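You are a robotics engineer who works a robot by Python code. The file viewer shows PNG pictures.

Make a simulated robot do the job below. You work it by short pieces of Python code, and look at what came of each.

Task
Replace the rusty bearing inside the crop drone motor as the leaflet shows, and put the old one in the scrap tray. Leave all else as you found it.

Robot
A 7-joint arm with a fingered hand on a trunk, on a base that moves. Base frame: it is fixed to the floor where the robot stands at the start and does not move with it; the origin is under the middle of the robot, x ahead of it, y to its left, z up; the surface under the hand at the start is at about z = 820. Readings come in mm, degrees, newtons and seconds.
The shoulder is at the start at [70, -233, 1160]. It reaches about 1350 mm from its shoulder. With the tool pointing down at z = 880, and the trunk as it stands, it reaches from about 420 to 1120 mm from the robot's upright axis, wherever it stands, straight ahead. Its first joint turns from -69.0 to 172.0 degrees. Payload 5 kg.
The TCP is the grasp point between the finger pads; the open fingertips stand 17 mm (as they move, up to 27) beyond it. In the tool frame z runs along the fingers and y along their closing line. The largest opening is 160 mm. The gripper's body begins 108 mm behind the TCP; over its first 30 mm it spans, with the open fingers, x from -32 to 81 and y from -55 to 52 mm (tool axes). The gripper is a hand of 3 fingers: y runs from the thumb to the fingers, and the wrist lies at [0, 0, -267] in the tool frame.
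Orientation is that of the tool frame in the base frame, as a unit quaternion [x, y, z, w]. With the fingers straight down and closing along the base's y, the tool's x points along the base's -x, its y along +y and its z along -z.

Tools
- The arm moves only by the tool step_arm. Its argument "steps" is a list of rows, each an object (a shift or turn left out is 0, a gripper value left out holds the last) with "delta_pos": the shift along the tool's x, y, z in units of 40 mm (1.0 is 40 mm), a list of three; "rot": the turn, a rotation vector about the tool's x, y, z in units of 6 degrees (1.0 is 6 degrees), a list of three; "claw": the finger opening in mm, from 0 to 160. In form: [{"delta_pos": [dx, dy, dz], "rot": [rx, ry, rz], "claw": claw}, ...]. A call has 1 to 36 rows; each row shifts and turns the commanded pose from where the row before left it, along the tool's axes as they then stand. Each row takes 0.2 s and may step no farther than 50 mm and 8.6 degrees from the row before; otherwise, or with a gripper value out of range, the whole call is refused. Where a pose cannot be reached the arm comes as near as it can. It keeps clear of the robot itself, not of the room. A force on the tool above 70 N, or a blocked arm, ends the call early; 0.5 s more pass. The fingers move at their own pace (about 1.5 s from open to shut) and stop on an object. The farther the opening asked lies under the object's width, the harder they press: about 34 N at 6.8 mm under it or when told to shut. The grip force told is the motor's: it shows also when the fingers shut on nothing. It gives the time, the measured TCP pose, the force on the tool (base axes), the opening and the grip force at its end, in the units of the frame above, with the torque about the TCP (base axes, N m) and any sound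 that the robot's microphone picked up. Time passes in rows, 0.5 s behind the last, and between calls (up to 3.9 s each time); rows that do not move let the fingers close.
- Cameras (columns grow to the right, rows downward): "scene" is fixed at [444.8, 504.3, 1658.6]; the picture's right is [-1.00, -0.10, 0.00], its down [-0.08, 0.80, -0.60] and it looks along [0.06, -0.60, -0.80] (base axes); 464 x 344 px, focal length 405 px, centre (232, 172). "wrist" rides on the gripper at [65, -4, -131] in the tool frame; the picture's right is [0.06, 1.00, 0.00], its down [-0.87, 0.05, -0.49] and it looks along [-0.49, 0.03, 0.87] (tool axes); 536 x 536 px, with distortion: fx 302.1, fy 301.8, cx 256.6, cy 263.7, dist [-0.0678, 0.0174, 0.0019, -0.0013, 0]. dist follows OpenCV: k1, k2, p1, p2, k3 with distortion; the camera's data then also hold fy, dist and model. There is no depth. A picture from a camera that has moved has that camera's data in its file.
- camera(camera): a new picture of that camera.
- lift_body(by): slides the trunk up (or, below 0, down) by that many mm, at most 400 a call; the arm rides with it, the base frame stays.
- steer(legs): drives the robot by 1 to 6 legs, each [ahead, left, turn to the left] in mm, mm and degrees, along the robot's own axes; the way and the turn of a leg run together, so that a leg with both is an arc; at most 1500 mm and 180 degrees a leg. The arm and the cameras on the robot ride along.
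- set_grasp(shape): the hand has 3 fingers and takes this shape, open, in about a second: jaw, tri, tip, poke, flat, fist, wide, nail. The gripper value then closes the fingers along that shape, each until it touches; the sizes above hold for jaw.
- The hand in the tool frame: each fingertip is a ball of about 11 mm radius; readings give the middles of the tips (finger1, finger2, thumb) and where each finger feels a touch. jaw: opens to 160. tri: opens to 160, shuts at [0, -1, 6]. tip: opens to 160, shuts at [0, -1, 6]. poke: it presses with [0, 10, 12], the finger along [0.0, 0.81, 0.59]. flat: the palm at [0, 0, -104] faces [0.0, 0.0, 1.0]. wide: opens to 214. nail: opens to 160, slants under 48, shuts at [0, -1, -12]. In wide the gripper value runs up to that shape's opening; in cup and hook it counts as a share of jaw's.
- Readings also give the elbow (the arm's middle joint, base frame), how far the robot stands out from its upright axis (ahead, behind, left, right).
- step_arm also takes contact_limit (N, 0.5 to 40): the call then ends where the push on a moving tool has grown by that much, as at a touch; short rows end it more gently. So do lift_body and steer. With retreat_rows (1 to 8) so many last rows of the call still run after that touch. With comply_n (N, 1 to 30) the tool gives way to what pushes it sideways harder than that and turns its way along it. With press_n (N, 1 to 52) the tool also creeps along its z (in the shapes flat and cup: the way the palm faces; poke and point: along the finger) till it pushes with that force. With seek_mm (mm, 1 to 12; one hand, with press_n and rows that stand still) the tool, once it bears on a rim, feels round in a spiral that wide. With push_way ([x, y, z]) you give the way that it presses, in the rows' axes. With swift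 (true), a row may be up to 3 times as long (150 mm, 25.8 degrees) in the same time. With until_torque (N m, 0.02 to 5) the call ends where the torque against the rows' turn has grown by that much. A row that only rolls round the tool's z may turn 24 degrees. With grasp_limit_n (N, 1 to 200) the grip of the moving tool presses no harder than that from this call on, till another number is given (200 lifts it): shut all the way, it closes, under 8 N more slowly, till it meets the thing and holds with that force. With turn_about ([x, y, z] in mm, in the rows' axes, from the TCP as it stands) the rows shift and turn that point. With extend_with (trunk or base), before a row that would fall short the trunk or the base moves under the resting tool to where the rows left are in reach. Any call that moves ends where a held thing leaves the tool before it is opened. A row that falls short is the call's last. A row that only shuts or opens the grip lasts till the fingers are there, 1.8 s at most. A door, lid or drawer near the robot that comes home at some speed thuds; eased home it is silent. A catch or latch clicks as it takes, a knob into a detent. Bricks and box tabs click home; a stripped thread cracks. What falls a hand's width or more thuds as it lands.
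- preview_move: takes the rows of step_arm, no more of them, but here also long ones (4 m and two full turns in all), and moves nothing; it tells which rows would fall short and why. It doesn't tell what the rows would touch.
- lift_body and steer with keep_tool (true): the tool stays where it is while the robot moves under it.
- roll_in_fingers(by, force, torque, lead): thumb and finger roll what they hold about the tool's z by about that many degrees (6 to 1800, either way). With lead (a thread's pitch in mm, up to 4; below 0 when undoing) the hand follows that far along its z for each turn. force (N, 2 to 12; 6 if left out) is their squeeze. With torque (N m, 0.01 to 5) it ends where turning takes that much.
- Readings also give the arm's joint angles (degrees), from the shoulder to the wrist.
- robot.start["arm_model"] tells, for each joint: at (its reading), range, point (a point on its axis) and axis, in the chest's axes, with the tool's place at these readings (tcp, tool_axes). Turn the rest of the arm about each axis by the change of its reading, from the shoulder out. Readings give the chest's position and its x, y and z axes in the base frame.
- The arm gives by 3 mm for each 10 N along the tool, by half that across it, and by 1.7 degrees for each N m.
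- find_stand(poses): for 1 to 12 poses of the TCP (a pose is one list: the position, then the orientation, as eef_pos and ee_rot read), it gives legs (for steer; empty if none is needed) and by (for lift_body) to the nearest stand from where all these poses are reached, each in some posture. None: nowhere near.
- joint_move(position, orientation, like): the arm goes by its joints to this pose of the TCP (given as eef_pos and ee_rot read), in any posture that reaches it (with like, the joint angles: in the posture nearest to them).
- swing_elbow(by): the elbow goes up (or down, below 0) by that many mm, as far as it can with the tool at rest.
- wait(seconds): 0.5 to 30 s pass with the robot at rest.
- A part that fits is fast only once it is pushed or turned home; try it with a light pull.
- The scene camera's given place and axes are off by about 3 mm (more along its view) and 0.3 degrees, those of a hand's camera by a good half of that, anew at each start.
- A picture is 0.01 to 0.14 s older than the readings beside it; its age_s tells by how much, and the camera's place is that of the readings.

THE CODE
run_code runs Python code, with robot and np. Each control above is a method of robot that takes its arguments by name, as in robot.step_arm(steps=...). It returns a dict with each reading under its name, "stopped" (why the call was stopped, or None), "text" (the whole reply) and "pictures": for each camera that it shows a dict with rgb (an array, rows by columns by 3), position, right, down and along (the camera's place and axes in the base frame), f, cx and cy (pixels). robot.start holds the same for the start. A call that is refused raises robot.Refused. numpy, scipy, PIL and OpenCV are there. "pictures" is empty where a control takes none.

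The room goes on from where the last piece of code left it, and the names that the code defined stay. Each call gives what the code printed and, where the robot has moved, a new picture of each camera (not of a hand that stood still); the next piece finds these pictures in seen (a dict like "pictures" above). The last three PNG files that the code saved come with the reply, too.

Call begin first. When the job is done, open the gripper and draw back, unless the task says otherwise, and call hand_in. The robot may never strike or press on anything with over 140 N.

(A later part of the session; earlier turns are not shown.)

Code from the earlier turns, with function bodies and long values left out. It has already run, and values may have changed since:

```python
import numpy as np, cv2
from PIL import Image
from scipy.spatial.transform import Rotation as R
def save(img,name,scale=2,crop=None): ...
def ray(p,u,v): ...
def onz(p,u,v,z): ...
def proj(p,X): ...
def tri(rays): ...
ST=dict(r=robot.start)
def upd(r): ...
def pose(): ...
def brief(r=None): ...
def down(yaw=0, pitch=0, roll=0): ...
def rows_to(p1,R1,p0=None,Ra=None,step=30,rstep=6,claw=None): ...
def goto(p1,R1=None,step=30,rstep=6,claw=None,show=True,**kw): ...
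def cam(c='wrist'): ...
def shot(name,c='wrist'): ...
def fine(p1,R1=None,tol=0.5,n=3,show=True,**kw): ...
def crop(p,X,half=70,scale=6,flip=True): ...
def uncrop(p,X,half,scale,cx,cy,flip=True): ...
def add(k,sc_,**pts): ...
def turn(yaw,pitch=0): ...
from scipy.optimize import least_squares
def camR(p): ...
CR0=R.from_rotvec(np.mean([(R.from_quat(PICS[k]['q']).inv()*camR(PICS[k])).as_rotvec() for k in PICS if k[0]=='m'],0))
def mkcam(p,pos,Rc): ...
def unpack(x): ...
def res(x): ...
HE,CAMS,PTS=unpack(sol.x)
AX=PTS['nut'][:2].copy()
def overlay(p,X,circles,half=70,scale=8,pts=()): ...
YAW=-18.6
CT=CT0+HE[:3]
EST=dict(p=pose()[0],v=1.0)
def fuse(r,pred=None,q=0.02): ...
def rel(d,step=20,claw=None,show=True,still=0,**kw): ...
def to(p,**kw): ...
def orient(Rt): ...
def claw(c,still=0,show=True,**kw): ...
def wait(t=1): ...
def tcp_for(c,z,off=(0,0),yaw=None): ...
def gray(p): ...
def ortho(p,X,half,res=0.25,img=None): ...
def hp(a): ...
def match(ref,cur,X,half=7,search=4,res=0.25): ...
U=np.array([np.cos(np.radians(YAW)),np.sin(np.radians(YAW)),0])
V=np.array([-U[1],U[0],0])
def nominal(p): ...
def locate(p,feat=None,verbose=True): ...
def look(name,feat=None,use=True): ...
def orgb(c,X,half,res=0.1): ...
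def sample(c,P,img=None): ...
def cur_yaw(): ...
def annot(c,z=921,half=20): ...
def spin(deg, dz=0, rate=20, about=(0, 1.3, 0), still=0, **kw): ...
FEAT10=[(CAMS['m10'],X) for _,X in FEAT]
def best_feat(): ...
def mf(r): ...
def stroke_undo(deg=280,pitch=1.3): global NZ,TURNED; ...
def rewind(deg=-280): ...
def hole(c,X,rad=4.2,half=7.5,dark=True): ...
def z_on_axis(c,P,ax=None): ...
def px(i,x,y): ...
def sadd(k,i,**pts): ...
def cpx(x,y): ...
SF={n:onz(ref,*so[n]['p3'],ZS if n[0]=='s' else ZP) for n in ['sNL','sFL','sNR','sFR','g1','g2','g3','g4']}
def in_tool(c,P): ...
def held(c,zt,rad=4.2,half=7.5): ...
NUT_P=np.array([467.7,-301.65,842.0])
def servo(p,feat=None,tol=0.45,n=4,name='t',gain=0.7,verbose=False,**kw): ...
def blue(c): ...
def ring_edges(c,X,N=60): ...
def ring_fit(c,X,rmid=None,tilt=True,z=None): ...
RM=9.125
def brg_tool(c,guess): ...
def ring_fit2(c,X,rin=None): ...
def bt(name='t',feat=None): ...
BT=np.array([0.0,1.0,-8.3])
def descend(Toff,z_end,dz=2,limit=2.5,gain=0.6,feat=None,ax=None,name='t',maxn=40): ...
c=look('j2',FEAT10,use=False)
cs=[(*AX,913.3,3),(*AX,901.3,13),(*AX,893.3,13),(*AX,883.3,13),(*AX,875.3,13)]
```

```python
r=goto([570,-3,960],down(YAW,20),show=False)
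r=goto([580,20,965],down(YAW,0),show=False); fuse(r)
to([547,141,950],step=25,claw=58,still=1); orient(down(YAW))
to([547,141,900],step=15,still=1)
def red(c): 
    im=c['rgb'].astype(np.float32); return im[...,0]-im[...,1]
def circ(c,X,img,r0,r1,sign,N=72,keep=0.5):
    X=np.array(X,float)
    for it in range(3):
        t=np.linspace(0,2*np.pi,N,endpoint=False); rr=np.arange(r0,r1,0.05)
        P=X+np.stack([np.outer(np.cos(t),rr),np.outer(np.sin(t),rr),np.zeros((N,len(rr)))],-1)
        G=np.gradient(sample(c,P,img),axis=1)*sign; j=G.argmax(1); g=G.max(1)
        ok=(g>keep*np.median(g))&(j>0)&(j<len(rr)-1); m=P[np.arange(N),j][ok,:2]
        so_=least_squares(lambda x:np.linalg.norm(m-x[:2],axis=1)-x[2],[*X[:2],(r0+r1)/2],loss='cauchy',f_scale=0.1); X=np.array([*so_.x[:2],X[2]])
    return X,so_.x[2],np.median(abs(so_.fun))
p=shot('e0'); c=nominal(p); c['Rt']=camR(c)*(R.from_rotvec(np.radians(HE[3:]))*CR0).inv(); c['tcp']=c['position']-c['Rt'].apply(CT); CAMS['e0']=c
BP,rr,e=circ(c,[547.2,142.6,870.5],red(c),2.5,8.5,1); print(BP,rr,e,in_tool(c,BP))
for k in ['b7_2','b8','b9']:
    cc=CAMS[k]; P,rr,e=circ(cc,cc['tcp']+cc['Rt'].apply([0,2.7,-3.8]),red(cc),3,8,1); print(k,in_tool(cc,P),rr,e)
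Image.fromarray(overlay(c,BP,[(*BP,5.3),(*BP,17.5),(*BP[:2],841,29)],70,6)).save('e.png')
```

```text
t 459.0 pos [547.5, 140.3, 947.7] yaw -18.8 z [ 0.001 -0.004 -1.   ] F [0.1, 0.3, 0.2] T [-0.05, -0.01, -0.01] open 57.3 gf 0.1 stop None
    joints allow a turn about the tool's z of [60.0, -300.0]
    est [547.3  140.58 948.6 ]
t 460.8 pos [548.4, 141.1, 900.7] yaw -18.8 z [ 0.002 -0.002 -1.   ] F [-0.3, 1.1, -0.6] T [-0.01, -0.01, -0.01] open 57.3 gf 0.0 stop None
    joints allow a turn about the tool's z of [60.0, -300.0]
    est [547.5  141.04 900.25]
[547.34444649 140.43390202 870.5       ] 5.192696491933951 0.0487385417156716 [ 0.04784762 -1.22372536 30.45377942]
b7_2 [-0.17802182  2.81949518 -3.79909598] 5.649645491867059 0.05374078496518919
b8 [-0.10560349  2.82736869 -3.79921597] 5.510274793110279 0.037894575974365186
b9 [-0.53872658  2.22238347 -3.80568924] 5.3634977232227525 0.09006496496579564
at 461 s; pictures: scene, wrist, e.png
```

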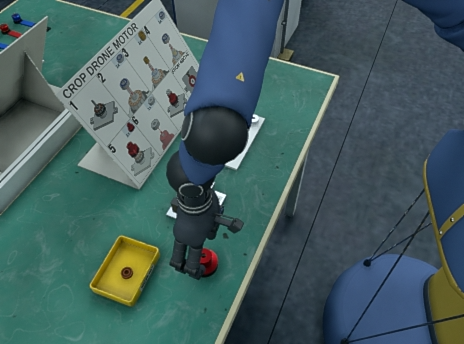

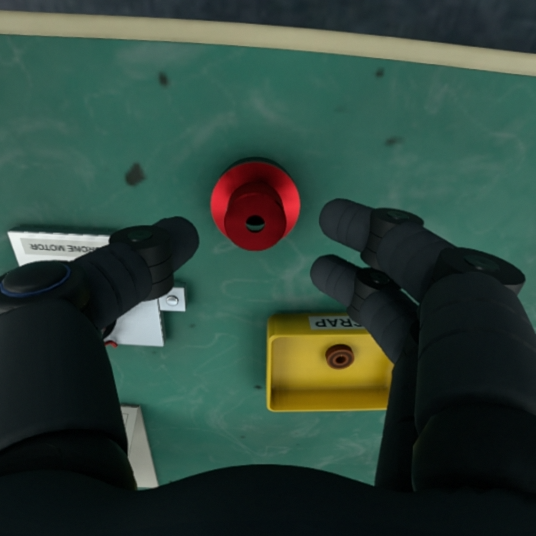

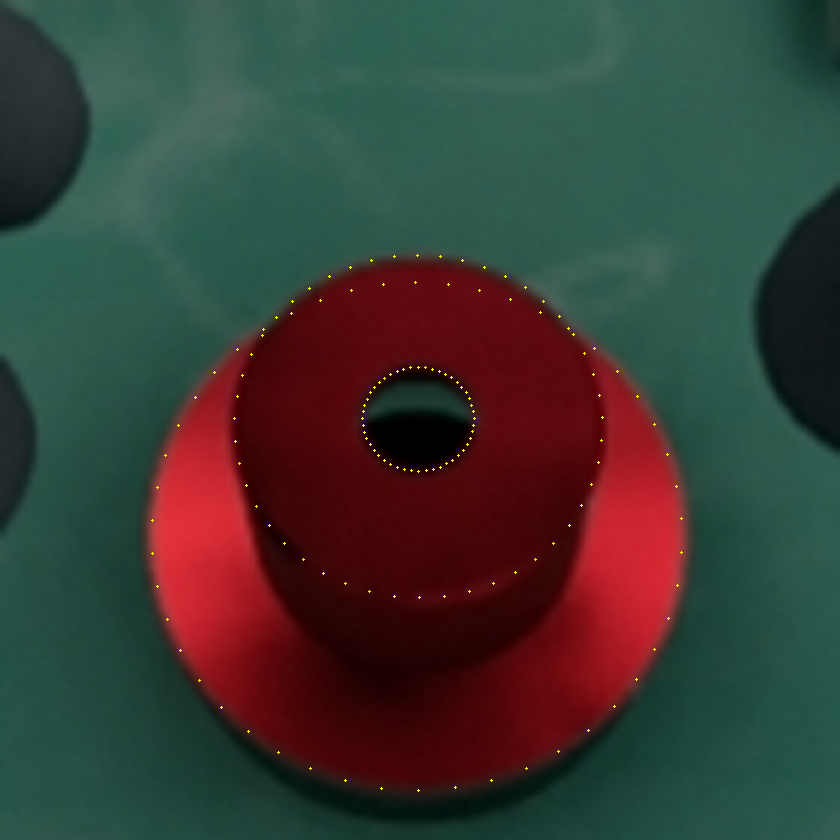

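```python
def look0(name):
    c=nominal(shot(name)); c['Rt']=camR(c)*(R.from_rotvec(np.radians(HE[3:]))*CR0).inv(); c['tcp']=c['position']-c['Rt'].apply(CT); CAMS[name]=c; return c
FB=[(CAMS['e0'],onz(CAMS['e0'],u,v,820)) for u,v in [(135,174),(163,79),(379,72),(392,141)]]+[(CAMS['e0'],BP)]
EST.update(p=CAMS['e0']['tcp'].copy(),v=0.04)
c=servo(tcp_for(BP,866.5,(0,2.0)),FB,name='e1',step=8,contact_limit=5)
P,rr,e=circ(c,BP,red(c),2.5,8.5,1); print(in_tool(c,P),rr)
r=claw(0,still=5,grasp_limit_n=10); c=look('e2',FB)
r=rel([0,0,20],step=4,still=2); c=look('e3',FB)
def bell_tool(c,zt=-4.0):
    P,rr,e=circ(c,c['tcp']+c['Rt'].apply([0,2.3,zt]),red(c),3,8,1); T1=in_tool(c,P)
    P2,r2,e2=circ(c,P,red(c),15.5,19.5,-1,keep=1.0); T2=in_tool(c,P2)
    print('hole',T1.round(2),round(rr,2),'top rim',T2.round(2),round(r2,2),round(e2,2)); return T1
for k in ['e1','e2','e3']: T1=bell_tool(CAMS[k])
ims=[]
for k in ['e2','e3']:
    cc=CAMS[k]; P=cc['tcp']+cc['Rt'].apply(bell_tool(cc))
    ims.append(overlay(cc,P-[0,0,20],[(*P,5.3),(*P,17.5),(*P[:2],P[2]-29.5,29),(*P[:2],P[2]-50.5,29)],70,6))
Image.fromarray(np.hstack(ims)).save('e3.png')
```

```text
servo tcp [547.19 138.06 867.16] err [-0.49  0.48 -0.66] n 4 z [ 0.001  -0.0035 -1.    ] F [-0.5 -0.1 -0.3] None
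[ 0.68896293  2.27985079 -3.345752  ] 5.360453760446815
t 467.2 pos [546.8, 138.3, 867.2] yaw -18.8 z [-0.    -0.002 -1.   ] F [0.3, -0.6, 0.0] T [-0.03, 0.03, -0.02] open 26.5 gf 9.0 stop None
    mean force [0.07, -0.17, 0.18]
    touch [[11.1, 16.5, 5.6], [-9.8, 16.0, 5.8], [-0.3, -14.9, 3.5]]
    joints allow a turn about the tool's z of [60.0, -300.0]
    tips [[14.9, 24.3, 6.5], [-14.6, 22.3, 5.8], [-0.3, -23.7, 4.8]]
locate n 4 rms px 0.05 tcp [547.03 138.   866.82] z [ 8.0e-04 -3.5e-03 -1.0e+00] corr [ 0.27 -0.6  -0.03 -0.06 -0.05 -0.04]
t 468.8 pos [546.8, 139.7, 886.8] yaw -18.8 z [-0.    -0.002 -1.   ] F [-0.1, -0.1, -0.5] T [0.01, 0.01, -0.01] open 26.9 gf 9.9 stop None
    mean force [0.22, 0.08, -0.74]
    touch [[10.8, 17.1, 5.8], [-11.0, 16.2, 5.4], [-0.3, -14.9, 3.4]]
    joints allow a turn about the tool's z of [60.0, -300.0]
    est [547.   138.2  886.82]
locate n 4 rms px 0.04 tcp [547.24 139.01 887.32] z [ 0.0021 -0.0031 -1.    ] corr [ 0.11 -0.71  0.34 -0.09 -0.03 -0.03]
hole [ 1.02  2.25 -4.  ] 5.33 top rim [ 1.44  2.2  -4.  ] 17.37 0.04
hole [ 0.69  2.68 -4.  ] 5.32 top rim [ 0.82  2.62 -4.  ] 17.16 0.05
hole [ 1.03  2.75 -4.  ] 5.46 top rim [ 0.61  2.64 -4.  ] 17.06 0.05
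hole [ 0.69  2.68 -4.  ] 5.32 top rim [ 0.82  2.62 -4.  ] 17.16 0.05
hole [ 1.03  2.75 -4.  ] 5.46 top rim [ 0.61  2.64 -4.  ] 17.06 0.05
at 469 s; pictures: scene, wrist, e3.png
```

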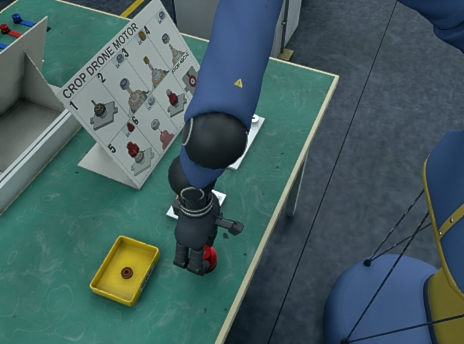

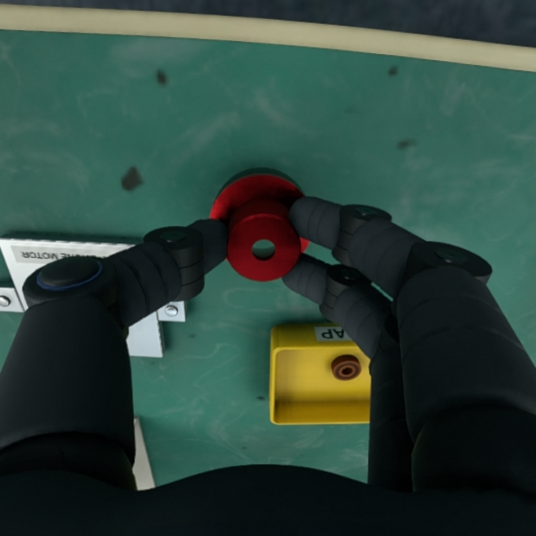

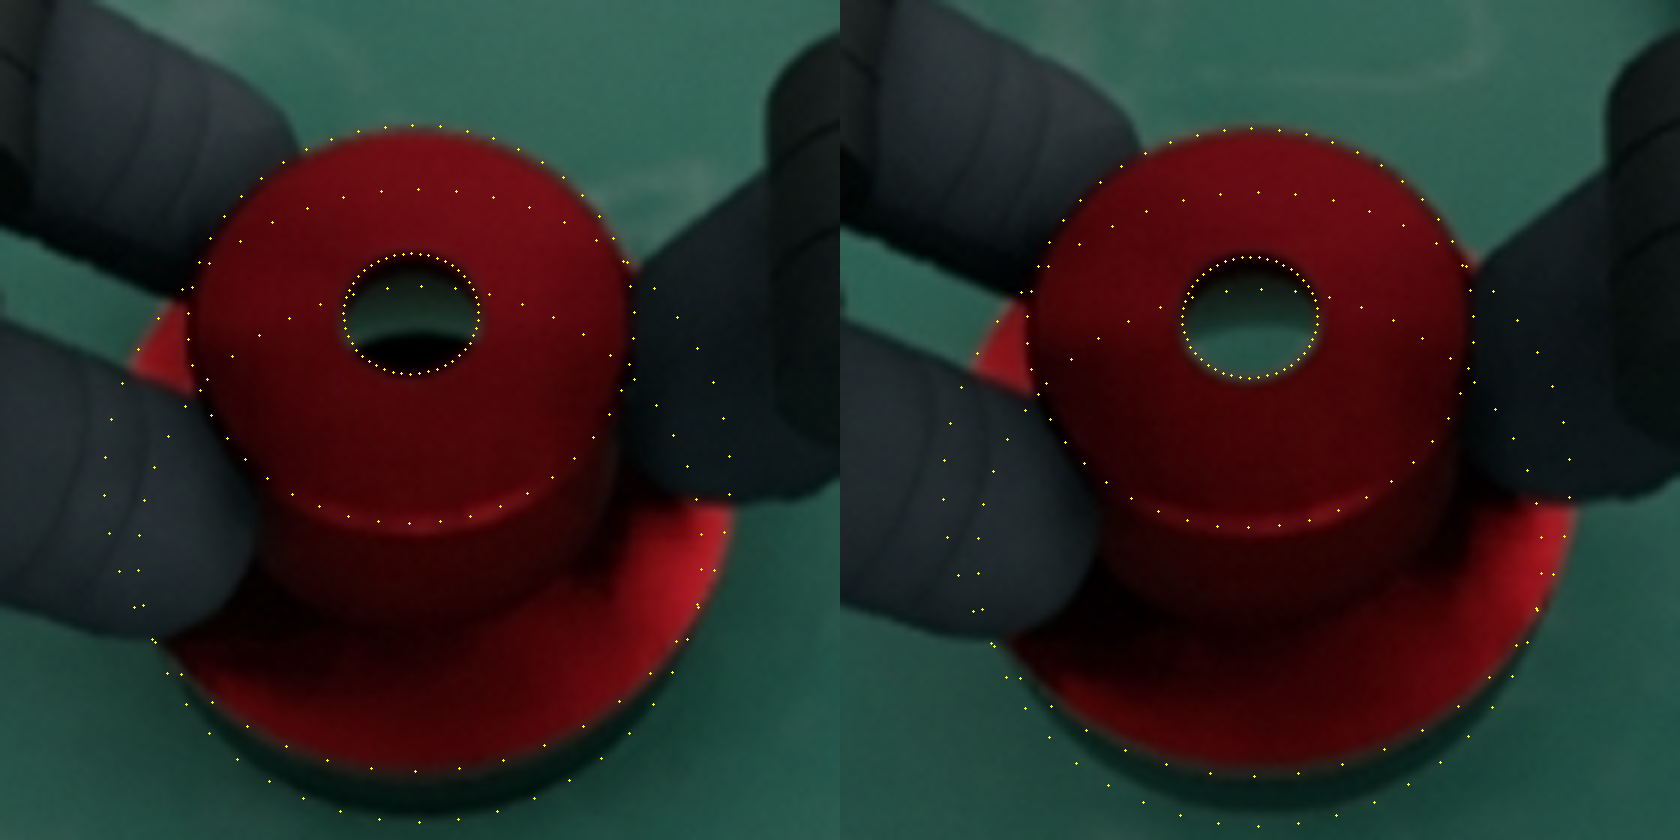

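```python
def arc(c,X,img,r0,r1,sign,angs,rfix=None):
    X=np.array(X,float); t=np.radians(np.array(angs)); rr=np.arange(r0,r1,0.05)
    ex,ey=c['Rt'].apply([1,0,0]),c['Rt'].apply([0,1,0])
    for it in range(2):
        P=X+np.outer(np.cos(t),rr)[...,None]*ex+np.outer(np.sin(t),rr)[...,None]*ey
        S=sample(c,P,img); m=[]
        for i in range(len(t)):
            s_=S[i]*(-sign); th=(s_[:8].mean()+s_[-8:].mean())/2; j=np.argmax(s_<th); m.append(in_tool(c,P[i,j]))
        m=np.array(m); T0=in_tool(c,X)
        so_=least_squares(lambda x:np.r_[np.linalg.norm(m[:,:2]-x[:2],axis=1)-x[2],(x[2]-rfix)*100 if rfix else 0],[*T0[:2],(r0+r1)/2],loss='cauchy',f_scale=0.15)
        X=c['tcp']+c['Rt'].apply([*so_.x[:2],T0[2]])
    return in_tool(c,X),so_.x[2],np.median(abs(so_.fun))
def bell_pose(c,zt):
    P=c['tcp']+c['Rt'].apply([0.7,2.5,zt])
    top,r1,e1=arc(c,P,red(c),15.5,20,-1,list(range(150,215,4))+list(range(60,100,4))+list(range(225,250,4)),rfix=None)
    hl,r0,e0=arc(c,P,red(c),3.5,7.5,1,range(0,360,10))
    sh,r2,e2=arc(c,P+c['Rt'].apply([0,0,29.5]),red(c),27,31.5,-1,list(range(-70,42,3))+list(range(112,124,3)),rfix=29.2)
    print('hole',hl.round(2),round(r0,2),'top',top.round(2),round(r1,2),round(e1,2),'shoulder',sh.round(2),round(r2,2),round(e2,2),'lean deg',np.degrees((sh-hl)[:2]/29.5).round(2),'tool z',c['Rt'].apply([0,0,1]).round(4))
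    return hl,sh
for k in ['e1','e2','e3']: hl,sh=bell_pose(CAMS[k],-3.5)
for k in ['b4','b5','b7_0','b7_2']: bell_pose(CAMS[k],-3.8)
```

```text
hole [ 0.83  2.26 -3.5 ] 5.38 top [ 0.97  2.1  -3.5 ] 17.24 0.06 shoulder [ 0.74  2.26 26.  ] 29.05 0.04 lean deg [-0.18  0.  ] tool z [ 0.001  -0.0035 -1.    ]
hole [ 0.5   2.72 -3.5 ] 5.38 top [ 0.78  2.57 -3.5 ] 17.45 0.07 shoulder [ 0.42  2.57 26.  ] 29.2 0.05 lean deg [-0.17 -0.29] tool z [ 8.0e-04 -3.5e-03 -1.0e+00]
hole [ 0.74  2.78 -3.5 ] 5.51 top [ 0.61  2.63 -3.5 ] 17.37 0.06 shoulder [ 0.23  2.41 26.  ] 29.2 0.04 lean deg [-0.98 -0.7 ] tool z [ 0.0021 -0.0031 -1.    ]
hole [-0.49  2.67 -3.8 ] 5.64 top [-0.07  2.48 -3.8 ] 17.61 0.04 shoulder [-0.03  2.16 25.7 ] 29.2 0.11 lean deg [ 0.91 -0.99] tool z [ 2.8e-03  5.0e-04 -1.0e+00]
hole [-0.24  2.73 -3.8 ] 5.47 top [ 0.    2.52 -3.8 ] 17.67 0.06 shoulder [-0.06  2.16 25.7 ] 29.2 0.12 lean deg [ 0.34 -1.1 ] tool z [ 4.2e-03  6.0e-04 -1.0e+00]
hole [-0.33  2.77 -3.8 ] 5.56 top [-0.13  2.5  -3.8 ] 17.57 0.04 shoulder [-0.04  2.21 25.7 ] 29.2 0.11 lean deg [ 0.56 -1.08] tool z [ 0.0032  0.0011 -1.    ]
hole [-0.21  2.8  -3.8 ] 5.69 top [-0.07  2.46 -3.8 ] 17.6 0.03 shoulder [-0.07  2.2  25.7 ] 29.2 0.11 lean deg [ 0.26 -1.15] tool z [ 0.0039  0.0018 -1.    ]
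at 469 s; pictures: none, as the robot has not moved
```

```python
rel([0,0,95],step=15,show=False)
BO=np.array([0.3,2.4,30.])
to(tcp_for(AX,980,BO[:2]),step=20,still=1,show=False)
c=servo(tcp_for(AX,968,BO[:2]),name='f0'); bell_pose(c,-3.5)
c=descend(BO,925,dz=5,limit=3.5,name='f1'); bell_pose(c,-3.5)
Image.fromarray(crop(c,[*AX,905],70,6)).save('f1.png')
```

```text
servo tcp [587.69 -11.81 968.26] err [-0.28 -0.1  -0.26] n 12 z [ 0.0011 -0.0029 -1.    ] F [-0.1  0.2 -1.4] None
hole [ 0.62  2.76 -3.5 ] 5.65 top [ 0.74  2.48 -3.5 ] 17.52 0.03 shoulder [ 0.23  2.45 26.  ] 29.2 0.1 lean deg [-0.75 -0.61] tool z [ 0.0011 -0.0029 -1.    ]
z 968.25 err [-0.32 -0.02] n 12 F [-0.1  0.2 -1.4] open 26.8 
z 962.80 err [-1.54  0.38] n 12 F [ 0.26  0.05 -0.7 ] open 26.8 
z 962.42 err [ 0.31 -0.72] n 12 F [ 0.27  0.45 -0.9 ] open 26.8 
z 962.51 err [ 0.26 -0.7 ] n 12 F [ 0.02 -0.2  -0.87] open 26.8 
z 961.94 err [0.1  0.46] n 12 F [-0.09 -0.6  -1.22] open 26.8 
z 958.11 err [0.54 0.69] n 12 F [ 0.13  0.49 -0.9 ] open 26.8 
z 958.73 err [-0.75  0.49] n 12 F [-0.29 -0.35 -0.77] open 26.8 
z 958.29 err [ 0.32 -0.59] n 12 F [-0.44  0.45 -0.8 ] open 26.8 
z 958.04 err [ 0.22 -0.35] n 12 F [ 0.01 -0.14 -0.58] open 26.8 
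z 952.14 err [0.2  1.18] n 12 F [-0.18  0.08 -0.79] open 26.8 
z 951.67 err [0.46 0.14] n 12 F [-0.42  0.51 -1.2 ] open 26.8 
z 946.65 err [-0.55  0.57] n 12 F [ 0.12  0.13 -0.5 ] open 26.9 
z 947.08 err [-0.46 -0.37] n 12 F [-0.19  0.   -0.61] open 26.9 
z 942.13 err [-0.14 -0.8 ] n 12 F [-0.45 -0.2  -0.99] open 26.9 
z 942.16 err [-0.16 -0.8 ] n 12 F [-0.16  0.27 -0.87] open 26.9 
z 941.50 err [-0.34  0.38] n 12 F [-0.16 -0.28 -1.07] open 26.9 
z 937.29 err [0.38 0.58] n 12 F [ 0.03  0.33 -0.64] open 26.9 
z 937.40 err [0.44 0.57] n 12 F [-0.05 -0.13 -1.23] open 26.9 
z 936.83 err [-0.38 -0.56] n 12 F [-0.13  0.   -1.29] open 26.9 
z 936.89 err [-0.4  -0.57] n 12 F [ 0.27  0.05 -1.04] open 26.9 
z 936.02 err [0.68 0.08] n 13 F [-0.21 -0.2  -0.91] open 26.9 
z 935.26 err [-0.53  0.19] n 13 F [ 0.04  0.   -0.66] open 26.9 
z 931.25 err [ 0.25 -0.3 ] n 13 F [-0.37 -0.06 -1.37] open 26.9 
z 925.94 err [0.79 0.13] n 12 F [-0.01  0.1  -1.06] open 26.9 
z 926.29 err [-0.27  0.01] n 12 F [ 0.11 -0.4  -0.83] open 26.9 
z 925.44 err [-0.15  0.1 ] n 12 F [ 0.1  -0.01 -1.27] open 26.9 
z 924.85 err [0.07 0.19] n 12 F [-0.35  0.59 -1.03] open 26.9 
hole [ 0.43  2.64 -3.5 ] 5.53 top [ 0.63  2.42 -3.5 ] 17.45 0.04 shoulder [ 0.31  2.36 26.  ] 29.2 0.1 lean deg [-0.23 -0.55] tool z [ 0.001  -0.0017 -1.    ]
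at 504 s; pictures: scene, wrist, f1.png
```

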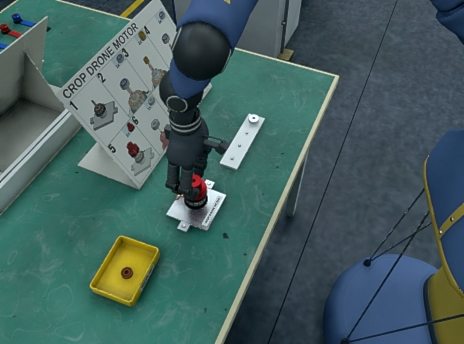

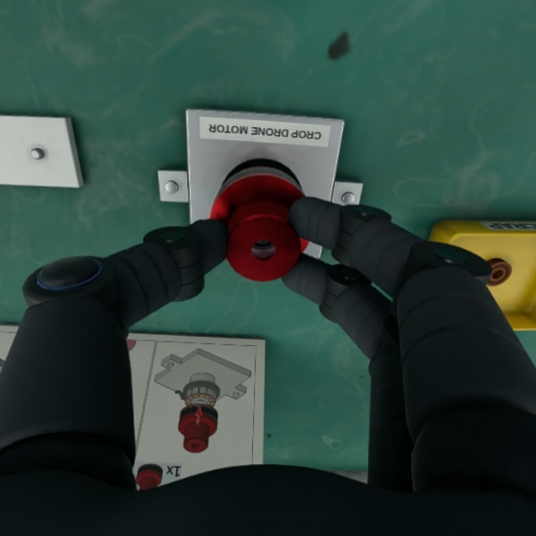

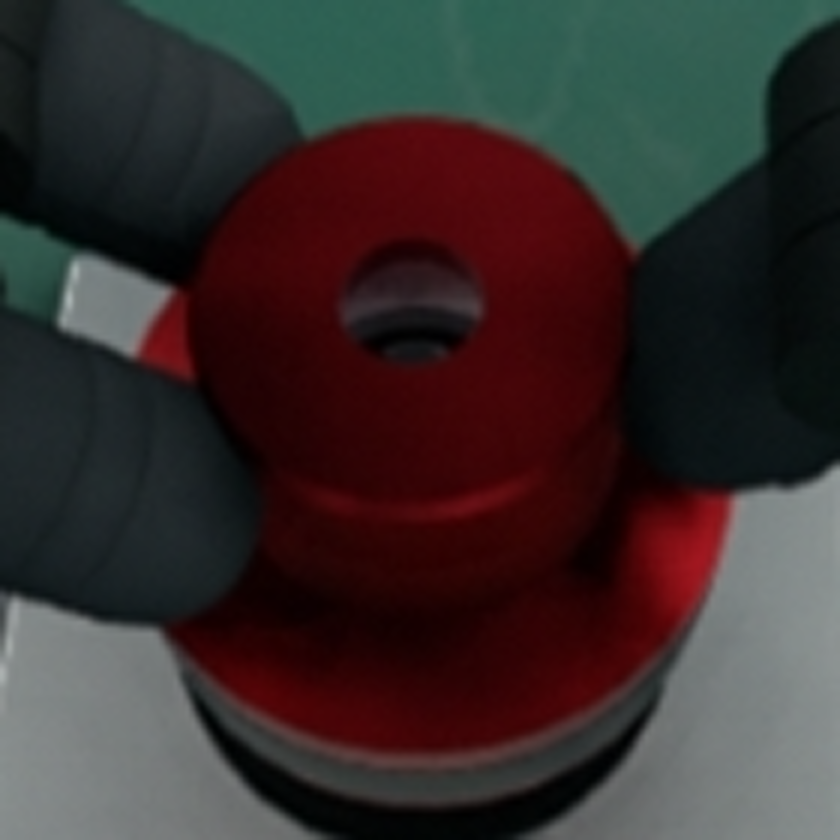

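```python
BO=np.array([0.4,2.5,5.])
c=descend(BO,900,dz=2.5,limit=4,gain=0.45,name='f2'); bell_pose(c,-3.5); wait(0.5)
Image.fromarray(overlay(c,[*AX,900],[(*AX,905.5,17.5),(*AX,913.3,3)],70,6)).save('f2.png')
```

```text
z 924.84 err [0.15 0.02] n 12 F [-0.35  0.59 -1.03] open 26.9 
z 922.64 err [0.86 0.03] n 12 F [ 0.25 -0.19 -0.67] open 26.9 
z 922.55 err [ 0.82 -0.08] n 11 F [ 0.35 -0.02 -1.16] open 26.9 
z 922.01 err [ 0.12 -0.16] n 11 F [-0.06 -0.35 -0.97] open 26.9 
z 920.19 err [ 0.07 -0.05] n 11 F [-0.15 -0.31 -0.66] open 26.9 
z 916.42 err [0.03 0.1 ] n 11 F [ 0.15 -0.23 -0.82] open 26.9 
z 914.69 err [-0.71 -0.15] n 11 F [-0.32  0.03 -1.26] open 26.9 
z 914.25 err [0.41 0.19] n 11 F [-0.59 -0.31 -1.34] open 26.9 
z 912.38 err [0.5  0.18] n 11 F [-0.04  0.12 -1.11] open 26.9 
z 909.51 err [-0.49  0.02] n 11 F [-0.07  0.23 -1.5 ] open 26.9 
z 907.62 err [ 0.52 -0.41] n 11 F [ 0.2   0.1  -0.81] open 26.9 
z 907.65 err [ 0.44 -0.36] n 11 F [-0.19  0.2  -1.16] open 26.9 
z 904.19 err [-0.31 -0.35] n 11 F [ 0.04  0.17 -0.74] open 26.9 
z 902.47 err [-0.65 -0.48] n 11 F [-0.39  0.01  1.19] open 26.9 
z 902.49 err [-0.64 -0.46] n 11 F [-0.26 -0.14  1.18] open 26.9 
z 902.46 err [-0.43  0.21] n 11 F [-0.6   1.25  0.97] open 26.9 
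z 902.40 err [-0.15  0.18] n 11 F [ 0.5 -0.5  1.1] open 26.8 stopped in row 4: the force on
hole [ 0.21  2.44 -3.5 ] 5.54 top [ 0.48  2.29 -3.5 ] 17.51 0.04 shoulder [ 0.35  2.3  26.  ] 29.2 0.1 lean deg [ 0.27 -0.26] tool z [ 0.0021 -0.0014 -1.    ]
t 521.4 pos [586.6, -12.3, 902.7] yaw -18.8 z [ 0.  0. -1.] F [0.0, -0.6, 0.7] T [0.0, -0.04, -0.01] open 26.8 gf 9.7 stop None
    mean force [0.02, 0.35, 0.52]
    touch [[11.5, 16.5, 5.9], [-10.9, 16.1, 6.1], [0.5, -15.1, 4.1]]
at 521 s; pictures: scene, wrist, f2.png
```

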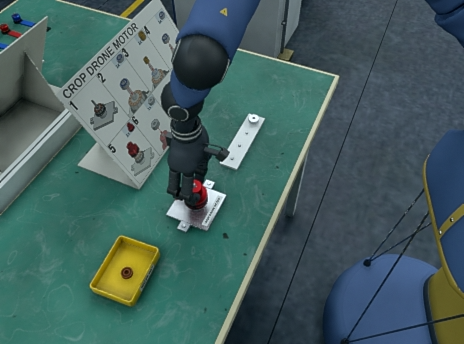

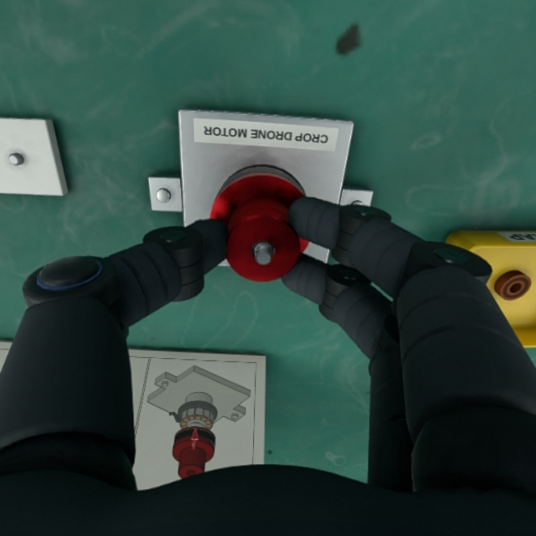

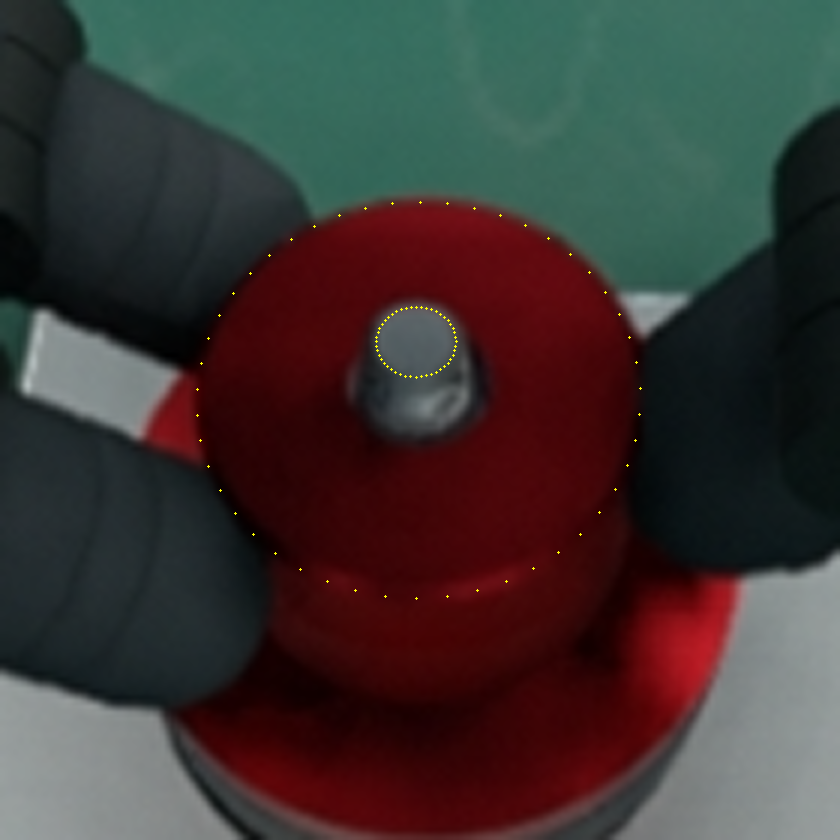

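```python
r=rel([0,0,-1.5],step=0.5,still=3); c=look('f3')
r=rel([0,0,1.2],step=1,still=1,show=False)
claw(58,still=1); c=look('f4')
r=rel([0,0,45],step=8,still=1,contact_limit=4); claw(100,show=False)
r=goto([565,0,950],down(YAW,20),show=False)
r=goto([560,0,935],down(YAW,50)); upd(robot.wait(seconds=0.5))
c=look('f5',FEAT10,use=False)
cs=[(*AX,905,18),(*AX,876,29.2),(*AX,855,29.2)]
Image.fromarray(np.hstack([overlay(cc,[*AX,885],cs,70,6) for cc in [CAMS['m10'],c]])).save('f5.png')
```

```text
t 522.6 pos [586.8, -12.2, 902.4] yaw -18.8 z [ 0.  0. -1.] F [-1.1, 0.2, 4.6] T [0.02, 0.0, -0.02] open 26.8 gf 10.3 stop None
    mean force [-1.08, -0.4, 3.37]
    touch [[11.2, 16.0, 6.0], [-11.3, 15.7, 6.1], [-0.1, -14.8, 3.5]]
    joints allow a turn about the tool's z of [70.0, -280.0]
    est [587.52 -12.21 901.06]
locate n 11 rms px 0.08 tcp [587.79 -12.1  902.02] z [ 0.0019 -0.0015 -1.    ] corr [ 0.24  0.29 -0.33  0.02  0.    0.02]
t 524.7 pos [588.7, -11.7, 902.5] yaw -18.8 z [-0.    -0.002 -1.   ] F [-0.3, -0.2, 0.7] T [-0.02, 0.01, 0.03] open 57.8 gf 0.0 stop None
    mean force [0.1, 0.2, 0.76]
    joints allow a turn about the tool's z of [70.0, -280.0]
    tips [[15.5, 38.6, 6.1], [-14.8, 39.1, 6.2], [0.6, -41.2, 5.1]]
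locate n 11 rms px 0.09 tcp [587.87 -12.18 901.61] z [-7.0e-04 -1.3e-03 -1.0e+00] corr [-0.35 -0.05 -0.21 -0.04  0.05 -0.02]
t 526.9 pos [587.5, -12.5, 948.5] yaw -18.8 z [ 0.  0. -1.] F [-0.3, 0.6, -0.3] T [0.01, -0.02, -0.02] open 57.8 gf 0.1 stop None
    joints allow a turn about the tool's z of [70.0, -280.0]
    est [587.82 -12.23 946.9 ]
t 530.9 pos [559.6, 0.2, 934.8] yaw -18.5 z [ 0.732 -0.242 -0.637] F [-0.3, 0.0, -0.6] T [-0.05, 0.01, 0.01] open 98.1 gf 0.1 stop None
    joints allow a turn about the tool's z of [20.0, -200.0]
locate n 13 rms px 0.10 tcp [559.59   1.33 935.09] z [ 0.733  -0.2392 -0.6368] corr [-0.75 -0.63 -0.39 -0.05  0.02  0.28]
at 531 s; pictures: scene, wrist, f5.png
```

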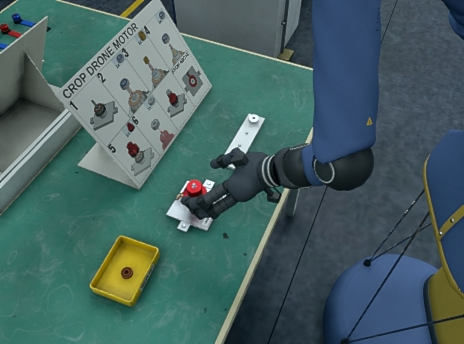

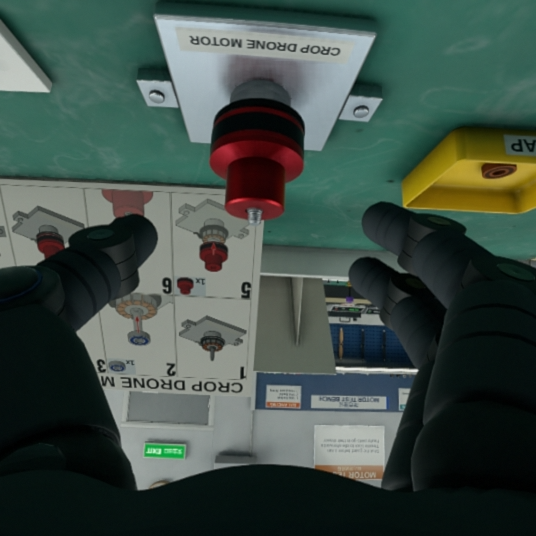

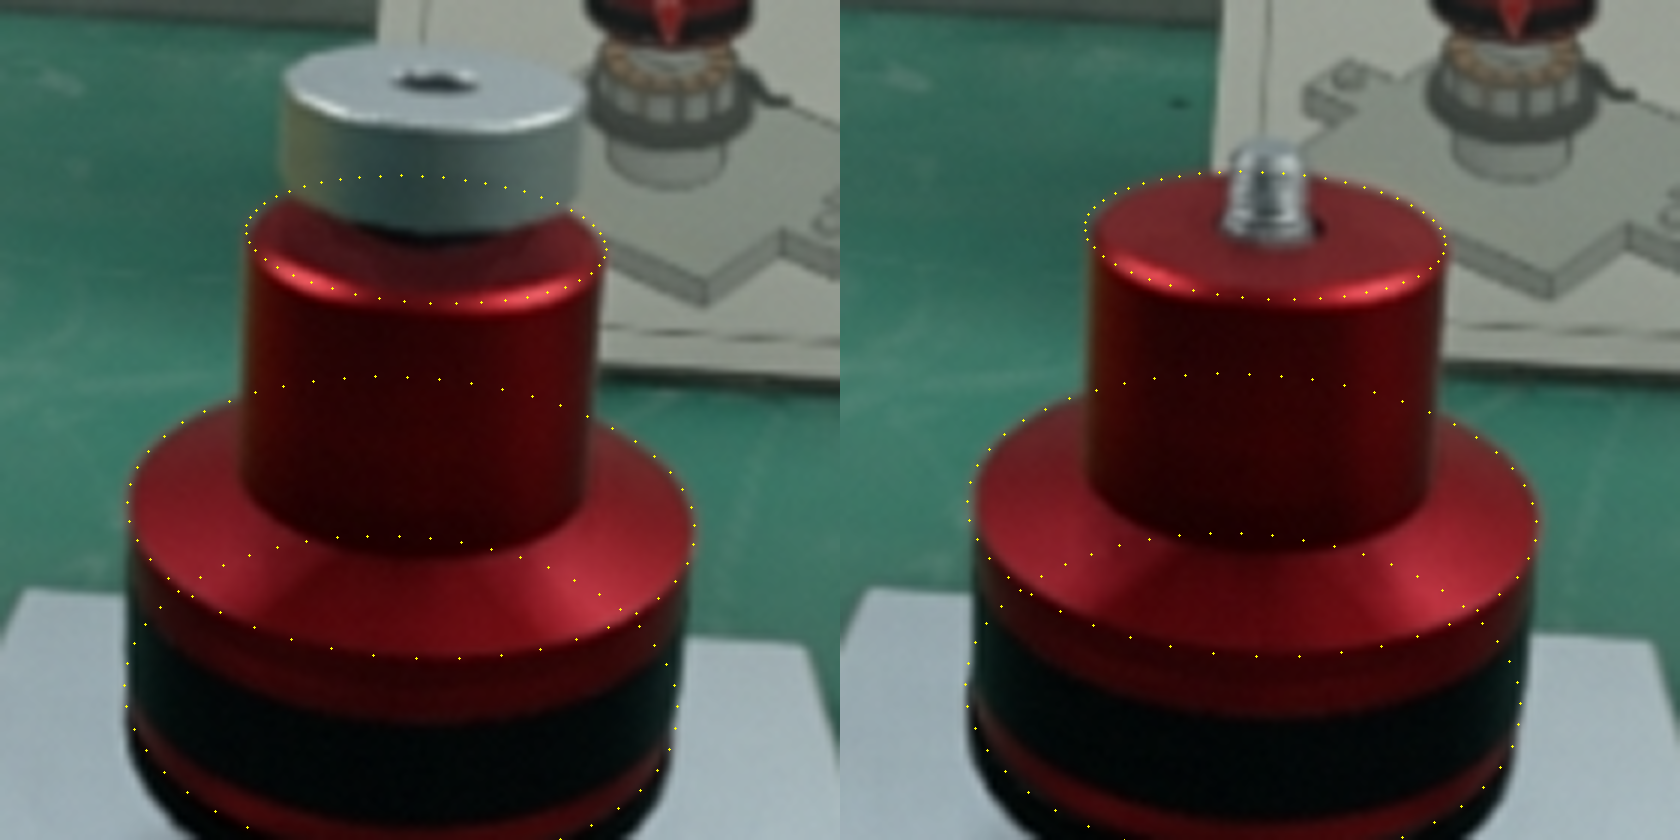

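```python
r=goto([570,-3,965],down(YAW,20),show=False)
r=goto([560,-60,965],down(YAW,0),show=False); fuse(r)
to([468,-303,940],step=25,claw=40,still=1,show=False); orient(down(YAW))
FN=[(CAMS['p10'],X) for X in [SF['sNR'],SF['sFR'],SF['g3'],NUT_P,SF['g2'],SF['g1'],SF['sNL'],SF['sFL']]]
c=servo(tcp_for(NUT_P,885,(0.2,1.5)),FN,name='u0',verbose=True)
P,rr=hole(c,NUT_P); print(P,in_tool(c,P))
FN9=[(CAMS['p9'],X) for X in [SF['sNR'],NUT_P,NUT_P+11*V,NUT_P-11*V,NUT_P-11*U,SF['g1'],SF['sNL']]]
c=servo(tcp_for(NUT_P,853,(0.2,1.5)),FN9,name='u1',step=6,contact_limit=3,verbose=True)
P,rr=hole(c,NUT_P); print(P,in_tool(c,P))
Image.fromarray(overlay(c,NUT_P,[(*NUT_P,15)],80,6)).save('u1.png')
```

```text
locate n 5 rms px 0.08 tcp [ 465.89 -302.29  885.43] z [-9.000e-04 -1.030e-02 -9.999e-01] corr [-0.23 -0.34 -0.47 -0.01  0.04 -0.1 ]
locate n 5 rms px 0.46 tcp [ 468.   -302.17  884.86] z [-9.0e-04 -8.8e-03 -1.0e+00] corr [ 0.   -0.41 -0.06 -0.03  0.01  0.05]
locate n 5 rms px 0.73 tcp [ 467.52 -303.45  885.25] z [ 0.0011 -0.0088 -1.    ] corr [ 0.49  0.1  -0.38  0.02 -0.02  0.08]
servo tcp [ 467.52 -303.45  885.25] err [-0.11  0.31 -0.25] n 5 z [ 0.0011 -0.0088 -1.    ] F [ 0.1 -0.1 -0.4] None
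[ 467.48466729 -301.69840409  842.        ] [ 0.7544462   1.99725136 43.23571274]
locate n 6 rms px 0.06 tcp [ 466.6  -302.95  851.42] z [-0.0011 -0.011  -0.9999] corr [-0.99 -0.57 -0.13 -0.    0.02  0.  ]
locate n 5 rms px 0.11 tcp [ 467.26 -302.71  853.58] z [ 6.0e-04 -9.7e-03 -1.0e+00] corr [ 0.53 -0.6  -0.58 -0.04 -0.05 -0.01]
locate n 5 rms px 0.10 tcp [ 467.16 -302.79  853.56] z [ 4.0e-04 -9.7e-03 -1.0e+00] corr [ 0.38 -0.57 -0.55 -0.04 -0.04 -0.  ]
locate n 6 rms px 0.07 tcp [ 467.21 -304.06  852.73] z [-0.0011 -0.01   -0.9999] corr [-0.84  0.25 -0.4  -0.    0.07 -0.01]
servo tcp [ 467.21 -304.06  852.73] err [0.2  0.92 0.27] n 6 z [-0.0011 -0.01   -0.9999] F [ 0.5  0.  -0.2] None
[ 467.69590925 -301.59946274  842.        ] [ 0.34114496  2.58715287 10.70126142]
at 543 s; pictures: scene, wrist, u1.png
```

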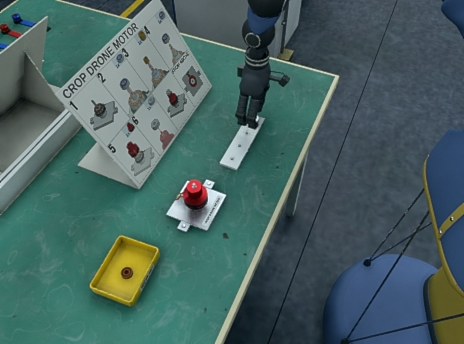

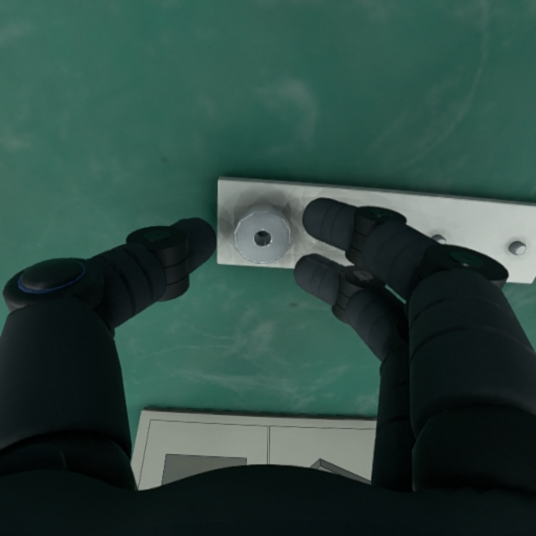

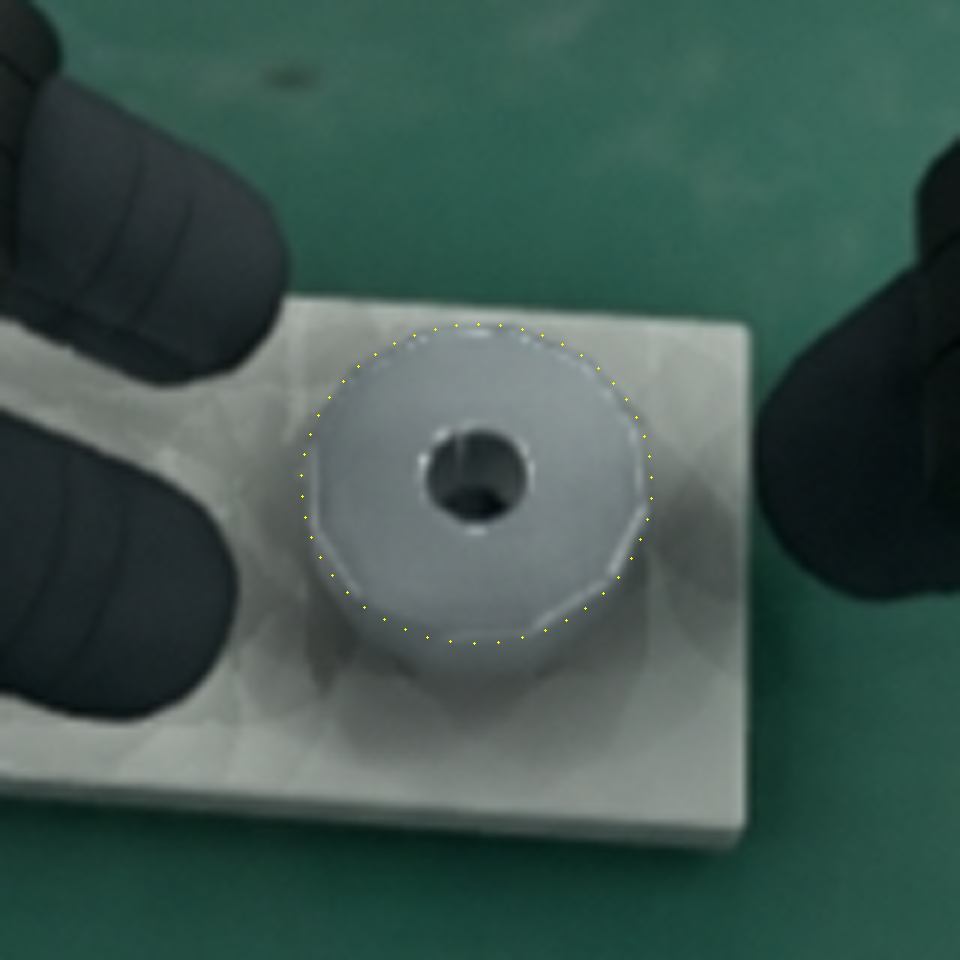

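```python
def level(c,gain=1.0,target=(0,0,-1)):
    z=c['Rt'].apply([0,0,1]); w=np.cross(z,np.array(target)/np.linalg.norm(target))*gain
    r=upd(robot.step_arm(steps=[dict(rot=(np.degrees(c['Rt'].inv().apply(w))/6).tolist()),{}])); return r
level(c); claw(33,show=False)
c=look('t',FN9)
c=servo(tcp_for(NUT_P,849,(0.2,1.5)),FN9,name='u2',step=2,contact_limit=3,gain=0.5)
r=rel([0,0,-2.8],step=0.7,still=2,contact_limit=2.5); c=look('u3',FN9)
P,rr=hole(c,NUT_P); print(P,in_tool(c,P))
Image.fromarray(overlay(c,NUT_P,[(*NUT_P,15)],80,6)).save('u3.png')
```

```text
locate n 4 rms px 0.07 tcp [ 467.76 -303.87  853.02] z [-0.0018  0.0016 -1.    ] corr [-0.29  0.63 -0.26  0.04  0.03  0.02]
servo tcp [ 467.58 -303.24  849.28] err [-0.17  0.11 -0.28] n 6 z [-2.7e-03  9.0e-04 -1.0e+00] F [ 0.5 -0.2  0.3] None
t 548.4 pos [467.0, -302.9, 847.7] yaw -18.4 z [-0.002  0.002 -1.   ] F [-0.8, 0.5, 0.4] T [0.0, 0.01, 0.03] open 34.9 gf 0.2 stop None
    mean force [0.31, 0.2, 0.04]
    joints allow a turn about the tool's z of [80.0, -260.0]
    est [ 467.52 -303.21  846.61]
locate n 5 rms px 0.07 tcp [ 467.05 -302.55  846.58] z [-2.3e-03 -9.0e-04 -1.0e+00] corr [ 0.17  0.25 -0.96 -0.04  0.04  0.01]
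[ 467.6589888  -301.58128609  842.        ] [-0.28286888  1.11850645  4.58114979]
at 548 s; pictures: scene, wrist, u3.png
```

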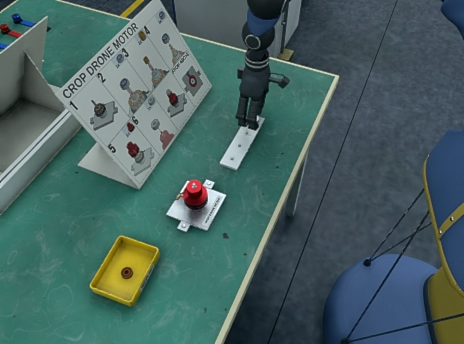

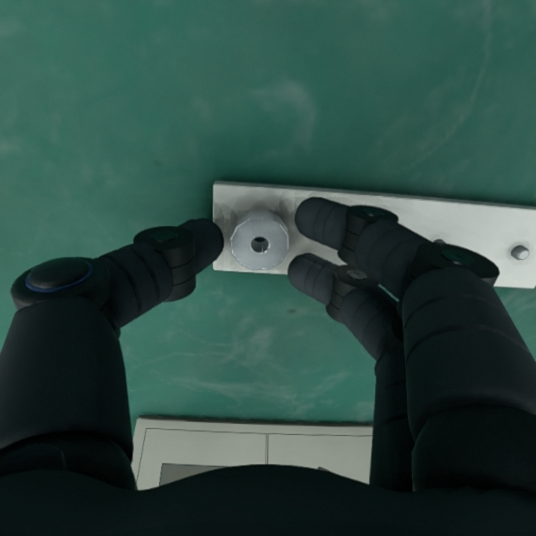

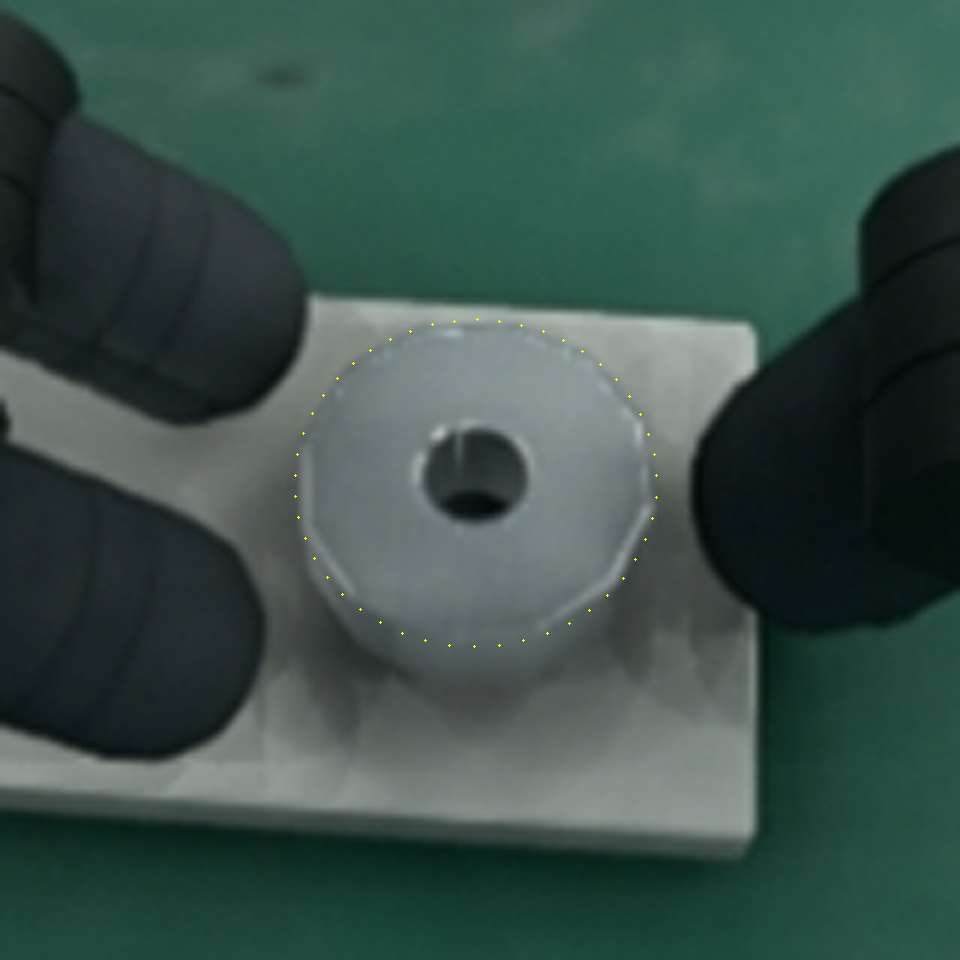

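```python
r=rel([0.2,-0.1,-0.7],still=2)
r=claw(0,still=6,grasp_limit_n=7); c=look('u4',FN9); P,rr=hole(c,NUT_P); print(P,in_tool(c,P),rr)
r=rel([0,0,9],step=1.5,still=2,contact_limit=4); c=look('u5',FN9,use=False); print(held(c,4.0))
Image.fromarray(np.hstack([crop(CAMS[k],CAMS[k]['tcp']-[0,0,4],60,6) for k in ['u4','u5']])).save('u5.png')
```

```text
t 549.1 pos [468.6, -303.4, 846.5] yaw -18.4 z [-0.002  0.002 -1.   ] F [-0.3, 0.5, 0.4] T [0.01, -0.01, 0.0] open 35.0 gf 0.1 stop None
    mean force [-0.19, -0.75, 0.23]
    joints allow a turn about the tool's z of [80.0, -260.0]
    est [ 467.39 -302.73  845.95]
t 551.6 pos [468.6, -303.5, 846.6] yaw -18.4 z [-0.002  0.002 -1.   ] F [0.0, -0.2, 1.5] T [0.01, 0.0, -0.01] open 17.0 gf 6.8 stop None
    mean force [-0.04, -0.05, 0.56]
    touch [[10.3, 12.7, 9.7], [-9.3, 11.6, 6.2], [0.2, -10.7, 5.3]]
    joints allow a turn about the tool's z of [80.0, -260.0]
    tips [[16.1, 17.9, 5.9], [-15.0, 16.9, 6.0], [-0.1, -21.4, 5.1]]
locate n 3 rms px 0.23 tcp [ 467.56 -303.61  846.21] z [-1.5e-03 -2.0e-04 -1.0e+00] corr [ 0.02  0.02 -0.22  0.   -0.01 -0.01]
[ 467.70434245 -301.37884378  842.        ] [0.56342128 2.16160496 4.21279249] 4.246440280083042
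t 553.4 pos [466.5, -303.6, 854.9] yaw -18.4 z [-0.002  0.002 -1.   ] F [-0.3, 0.1, -0.2] T [-0.02, 0.0, 0.02] open 17.1 gf 6.9 stop None
    mean force [0.04, 0.2, -0.26]
    touch [[8.5, 12.2, 5.8], [-9.1, 11.4, 5.9], [-0.3, -11.2, 4.9]]
    joints allow a turn about the tool's z of [80.0, -260.0]
    est [ 467.28 -302.84  854.94]
locate n 2 rms px 1.85 tcp [ 466.98 -303.68  851.34] z [-1.1e-03  6.0e-04 -1.0e+00] corr [ 0.22 -0.08 -4.   -0.02 -0.01  0.07]
(array([0.59104129, 1.97453578, 4.00084862]), np.float64(4.257108569190375))
at 553 s; pictures: scene, wrist, u5.png
```

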